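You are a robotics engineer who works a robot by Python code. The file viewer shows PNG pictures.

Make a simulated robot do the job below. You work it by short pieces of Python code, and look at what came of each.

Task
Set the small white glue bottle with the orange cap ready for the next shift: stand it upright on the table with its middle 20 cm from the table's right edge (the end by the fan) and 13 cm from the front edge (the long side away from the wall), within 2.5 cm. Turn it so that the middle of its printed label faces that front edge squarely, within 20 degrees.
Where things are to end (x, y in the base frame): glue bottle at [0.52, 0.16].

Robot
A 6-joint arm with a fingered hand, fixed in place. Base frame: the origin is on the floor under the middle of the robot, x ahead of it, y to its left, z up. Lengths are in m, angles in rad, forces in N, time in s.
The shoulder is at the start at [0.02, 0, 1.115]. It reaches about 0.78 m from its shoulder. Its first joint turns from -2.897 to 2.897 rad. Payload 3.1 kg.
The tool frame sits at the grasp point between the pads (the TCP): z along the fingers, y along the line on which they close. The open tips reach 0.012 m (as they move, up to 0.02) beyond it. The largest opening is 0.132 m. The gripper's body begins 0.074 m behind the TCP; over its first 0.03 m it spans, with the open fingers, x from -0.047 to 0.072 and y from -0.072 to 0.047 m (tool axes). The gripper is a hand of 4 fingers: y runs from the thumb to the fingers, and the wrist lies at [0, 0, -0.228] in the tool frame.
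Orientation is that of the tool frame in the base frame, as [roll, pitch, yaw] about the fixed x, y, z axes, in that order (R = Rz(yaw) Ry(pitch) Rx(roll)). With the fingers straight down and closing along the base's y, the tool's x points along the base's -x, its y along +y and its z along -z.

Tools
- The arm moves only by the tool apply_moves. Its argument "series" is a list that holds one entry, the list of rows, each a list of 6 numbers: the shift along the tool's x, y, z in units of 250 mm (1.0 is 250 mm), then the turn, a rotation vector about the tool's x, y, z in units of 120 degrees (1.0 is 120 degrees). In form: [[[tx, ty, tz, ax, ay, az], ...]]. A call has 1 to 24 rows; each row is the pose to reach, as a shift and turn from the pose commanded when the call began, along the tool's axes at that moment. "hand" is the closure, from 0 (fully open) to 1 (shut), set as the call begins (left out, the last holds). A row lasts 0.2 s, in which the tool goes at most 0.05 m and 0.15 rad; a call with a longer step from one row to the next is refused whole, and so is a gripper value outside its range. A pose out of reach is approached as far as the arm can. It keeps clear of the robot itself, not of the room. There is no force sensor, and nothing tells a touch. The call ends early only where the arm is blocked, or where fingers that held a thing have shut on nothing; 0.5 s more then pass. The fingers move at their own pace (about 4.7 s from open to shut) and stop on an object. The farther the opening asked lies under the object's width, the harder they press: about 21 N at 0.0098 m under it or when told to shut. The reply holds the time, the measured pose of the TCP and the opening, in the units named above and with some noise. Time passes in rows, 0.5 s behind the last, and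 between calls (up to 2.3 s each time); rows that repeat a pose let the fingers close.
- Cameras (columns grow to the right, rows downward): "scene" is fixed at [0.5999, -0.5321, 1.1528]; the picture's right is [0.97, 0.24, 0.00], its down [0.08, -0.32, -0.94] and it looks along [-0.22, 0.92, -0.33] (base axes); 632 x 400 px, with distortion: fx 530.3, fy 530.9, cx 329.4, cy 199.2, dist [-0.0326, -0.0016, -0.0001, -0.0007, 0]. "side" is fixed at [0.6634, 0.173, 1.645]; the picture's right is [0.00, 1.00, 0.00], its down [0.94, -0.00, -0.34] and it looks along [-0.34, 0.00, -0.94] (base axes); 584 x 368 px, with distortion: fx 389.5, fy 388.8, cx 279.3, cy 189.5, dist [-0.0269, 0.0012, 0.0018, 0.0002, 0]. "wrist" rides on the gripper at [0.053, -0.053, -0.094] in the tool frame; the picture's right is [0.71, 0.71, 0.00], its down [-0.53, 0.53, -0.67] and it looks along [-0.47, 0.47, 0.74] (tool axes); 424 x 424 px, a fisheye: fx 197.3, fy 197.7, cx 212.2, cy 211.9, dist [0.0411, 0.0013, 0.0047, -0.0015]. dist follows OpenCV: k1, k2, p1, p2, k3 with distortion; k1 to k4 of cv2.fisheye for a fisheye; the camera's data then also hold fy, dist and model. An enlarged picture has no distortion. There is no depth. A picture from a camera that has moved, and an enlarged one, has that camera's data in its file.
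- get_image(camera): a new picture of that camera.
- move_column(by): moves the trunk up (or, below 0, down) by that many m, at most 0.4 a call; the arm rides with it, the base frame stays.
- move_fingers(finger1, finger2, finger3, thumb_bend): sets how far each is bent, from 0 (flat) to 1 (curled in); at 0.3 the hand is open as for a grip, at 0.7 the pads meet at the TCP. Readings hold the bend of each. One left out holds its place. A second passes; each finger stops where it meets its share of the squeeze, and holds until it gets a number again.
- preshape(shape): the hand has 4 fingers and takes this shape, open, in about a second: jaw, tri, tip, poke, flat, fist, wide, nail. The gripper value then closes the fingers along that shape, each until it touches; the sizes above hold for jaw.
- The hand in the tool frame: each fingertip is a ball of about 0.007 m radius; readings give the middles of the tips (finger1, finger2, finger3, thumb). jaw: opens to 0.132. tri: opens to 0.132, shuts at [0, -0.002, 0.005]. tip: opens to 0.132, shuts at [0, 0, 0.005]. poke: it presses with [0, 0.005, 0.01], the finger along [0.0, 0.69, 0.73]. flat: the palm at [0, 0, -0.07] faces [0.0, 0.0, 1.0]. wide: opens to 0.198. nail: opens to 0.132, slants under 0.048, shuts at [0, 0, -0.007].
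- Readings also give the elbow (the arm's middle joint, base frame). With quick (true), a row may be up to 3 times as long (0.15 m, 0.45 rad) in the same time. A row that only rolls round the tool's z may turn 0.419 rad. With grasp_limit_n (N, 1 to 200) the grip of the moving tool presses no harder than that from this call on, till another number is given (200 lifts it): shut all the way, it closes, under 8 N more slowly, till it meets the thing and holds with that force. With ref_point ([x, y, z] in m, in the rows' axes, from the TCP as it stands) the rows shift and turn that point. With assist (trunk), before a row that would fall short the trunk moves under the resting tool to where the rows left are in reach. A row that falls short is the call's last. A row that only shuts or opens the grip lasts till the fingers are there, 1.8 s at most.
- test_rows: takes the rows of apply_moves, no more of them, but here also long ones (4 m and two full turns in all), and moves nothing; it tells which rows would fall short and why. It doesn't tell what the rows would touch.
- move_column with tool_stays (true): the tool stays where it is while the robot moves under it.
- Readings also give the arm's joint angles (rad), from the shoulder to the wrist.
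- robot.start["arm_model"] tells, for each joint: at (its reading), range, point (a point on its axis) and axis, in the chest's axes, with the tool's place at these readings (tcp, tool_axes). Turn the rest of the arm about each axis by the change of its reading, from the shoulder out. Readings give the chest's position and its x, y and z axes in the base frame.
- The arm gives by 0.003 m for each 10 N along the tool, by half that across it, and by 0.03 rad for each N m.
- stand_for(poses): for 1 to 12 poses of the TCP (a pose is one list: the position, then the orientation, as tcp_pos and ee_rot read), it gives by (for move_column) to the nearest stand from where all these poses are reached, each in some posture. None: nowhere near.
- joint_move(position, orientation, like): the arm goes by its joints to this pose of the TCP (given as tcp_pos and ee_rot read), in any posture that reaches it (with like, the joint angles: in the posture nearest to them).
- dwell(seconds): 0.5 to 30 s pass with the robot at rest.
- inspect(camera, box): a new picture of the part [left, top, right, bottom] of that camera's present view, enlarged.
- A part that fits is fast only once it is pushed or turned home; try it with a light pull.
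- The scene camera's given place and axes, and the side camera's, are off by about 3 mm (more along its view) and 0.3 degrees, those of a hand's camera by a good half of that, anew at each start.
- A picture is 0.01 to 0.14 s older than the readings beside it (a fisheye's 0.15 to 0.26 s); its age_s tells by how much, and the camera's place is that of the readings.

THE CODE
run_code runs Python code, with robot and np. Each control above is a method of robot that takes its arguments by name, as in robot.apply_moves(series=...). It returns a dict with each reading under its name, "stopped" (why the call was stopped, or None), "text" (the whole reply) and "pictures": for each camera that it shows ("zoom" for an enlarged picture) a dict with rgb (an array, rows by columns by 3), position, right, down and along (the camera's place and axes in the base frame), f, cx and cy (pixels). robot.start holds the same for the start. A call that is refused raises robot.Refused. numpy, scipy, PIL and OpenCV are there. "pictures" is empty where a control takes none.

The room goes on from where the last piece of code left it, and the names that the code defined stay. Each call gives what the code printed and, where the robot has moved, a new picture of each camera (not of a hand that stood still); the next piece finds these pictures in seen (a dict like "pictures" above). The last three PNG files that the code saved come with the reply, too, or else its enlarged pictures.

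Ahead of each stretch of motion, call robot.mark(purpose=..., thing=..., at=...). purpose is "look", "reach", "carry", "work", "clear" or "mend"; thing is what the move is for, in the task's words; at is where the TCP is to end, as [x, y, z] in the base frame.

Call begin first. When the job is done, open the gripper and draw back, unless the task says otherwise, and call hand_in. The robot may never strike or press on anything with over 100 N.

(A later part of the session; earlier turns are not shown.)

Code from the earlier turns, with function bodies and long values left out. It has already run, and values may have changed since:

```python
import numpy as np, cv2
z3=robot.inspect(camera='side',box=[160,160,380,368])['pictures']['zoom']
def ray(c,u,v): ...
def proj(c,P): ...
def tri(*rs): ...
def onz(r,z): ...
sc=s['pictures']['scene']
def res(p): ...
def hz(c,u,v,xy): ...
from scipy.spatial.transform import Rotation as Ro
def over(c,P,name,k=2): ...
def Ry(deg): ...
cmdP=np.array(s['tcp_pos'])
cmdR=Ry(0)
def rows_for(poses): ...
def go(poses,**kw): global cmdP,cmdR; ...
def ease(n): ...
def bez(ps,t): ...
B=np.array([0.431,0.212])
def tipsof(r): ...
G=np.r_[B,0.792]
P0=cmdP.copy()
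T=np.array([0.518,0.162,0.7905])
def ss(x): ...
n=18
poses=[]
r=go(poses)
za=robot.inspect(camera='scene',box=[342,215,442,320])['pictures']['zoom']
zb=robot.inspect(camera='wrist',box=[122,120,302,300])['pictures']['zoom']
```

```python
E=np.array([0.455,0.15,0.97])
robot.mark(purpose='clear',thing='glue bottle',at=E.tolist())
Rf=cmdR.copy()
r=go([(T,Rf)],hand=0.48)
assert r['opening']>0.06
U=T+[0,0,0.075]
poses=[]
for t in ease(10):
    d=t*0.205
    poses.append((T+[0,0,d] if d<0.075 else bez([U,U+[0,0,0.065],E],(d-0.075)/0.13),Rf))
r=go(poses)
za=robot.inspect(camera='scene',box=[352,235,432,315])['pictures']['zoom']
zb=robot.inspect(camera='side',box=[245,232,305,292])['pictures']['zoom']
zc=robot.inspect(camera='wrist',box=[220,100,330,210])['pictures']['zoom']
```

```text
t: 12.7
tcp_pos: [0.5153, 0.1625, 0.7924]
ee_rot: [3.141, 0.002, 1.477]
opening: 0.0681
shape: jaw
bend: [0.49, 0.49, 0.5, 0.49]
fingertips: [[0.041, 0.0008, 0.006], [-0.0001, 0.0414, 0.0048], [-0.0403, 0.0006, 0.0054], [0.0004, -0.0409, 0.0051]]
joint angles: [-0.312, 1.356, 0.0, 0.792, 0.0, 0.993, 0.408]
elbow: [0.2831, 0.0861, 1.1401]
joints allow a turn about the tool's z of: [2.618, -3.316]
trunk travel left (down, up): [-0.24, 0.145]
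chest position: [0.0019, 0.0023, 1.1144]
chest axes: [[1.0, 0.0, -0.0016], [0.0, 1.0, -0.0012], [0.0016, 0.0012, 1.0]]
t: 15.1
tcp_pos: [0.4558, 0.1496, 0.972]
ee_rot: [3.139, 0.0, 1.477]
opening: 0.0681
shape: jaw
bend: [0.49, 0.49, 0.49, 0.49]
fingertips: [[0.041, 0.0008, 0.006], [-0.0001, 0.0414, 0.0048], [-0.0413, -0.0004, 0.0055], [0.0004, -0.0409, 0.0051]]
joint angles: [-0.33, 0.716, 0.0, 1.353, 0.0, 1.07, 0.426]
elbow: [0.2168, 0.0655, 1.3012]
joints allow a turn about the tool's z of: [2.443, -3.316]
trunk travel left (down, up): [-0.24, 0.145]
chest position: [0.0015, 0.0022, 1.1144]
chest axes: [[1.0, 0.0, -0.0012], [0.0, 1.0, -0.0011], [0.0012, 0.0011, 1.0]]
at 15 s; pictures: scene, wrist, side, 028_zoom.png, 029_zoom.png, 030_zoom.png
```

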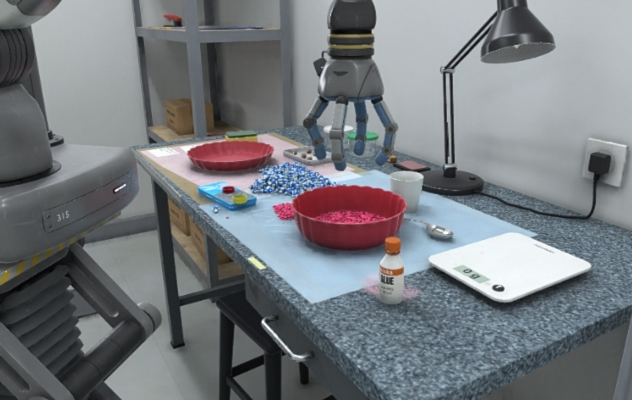

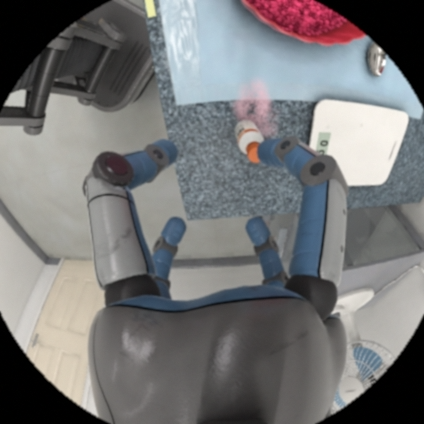

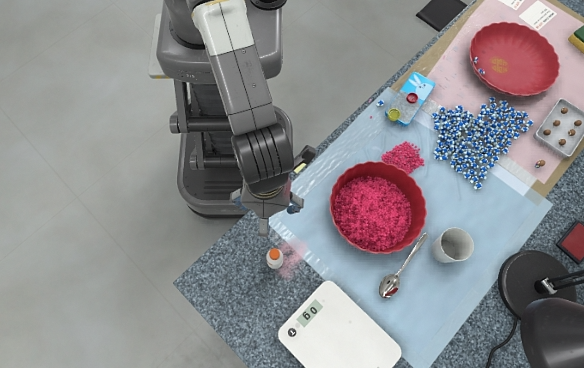

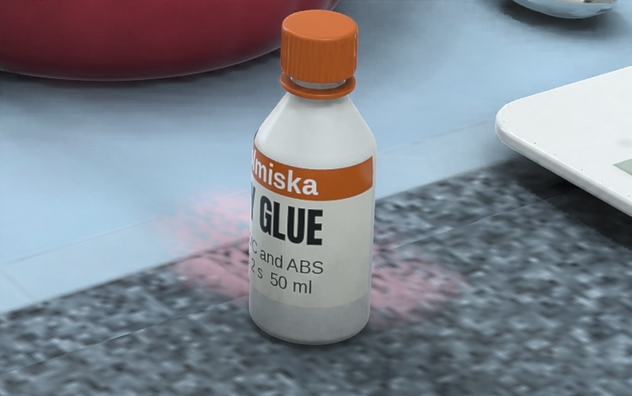

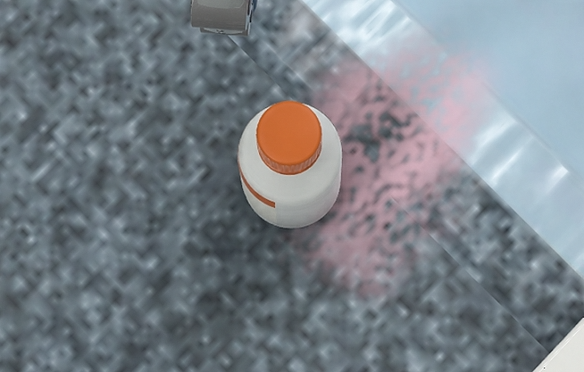

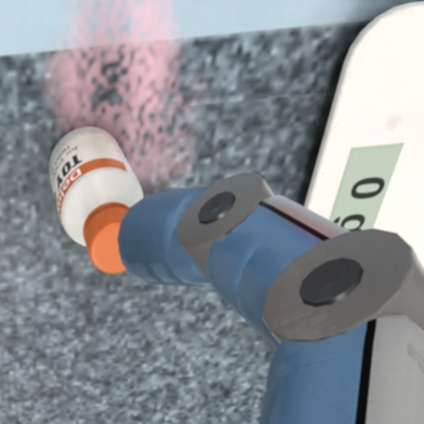

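```python
P=onz(ray(zb,289,133),0.848);C=onz(ray(z3,119,220),0.75)
e=np.array([-1,1])/2**.5;n_=np.array([1,1])/2**.5
print('bottle',P,'from right edge',(P-C)[:2]@e,'from front edge',(P-C)[:2]@n_)
view=np.degrees(np.arctan2(*(sc['position'][:2]-P[:2])[::-1]))
# right ends of 'Dolmiska' (half span 60.4) and 'TOY GLUE' (half span 66)
print('label heading',view+np.degrees(np.arcsin((318-313)/62))-60.4, view+np.degrees(np.arcsin((323-312.5)/62))-66,'wanted -135')
```

```text
bottle [0.51603062 0.16359291 0.848     ] from right edge 0.1974897003892012 from front edge 0.12805085920135442
label heading -138.90022023684762 -139.37556067151422 wanted -135
at 15 s; pictures: none, as the robot has not moved
```

Request:
hand_in()

```text
Handed in.
```

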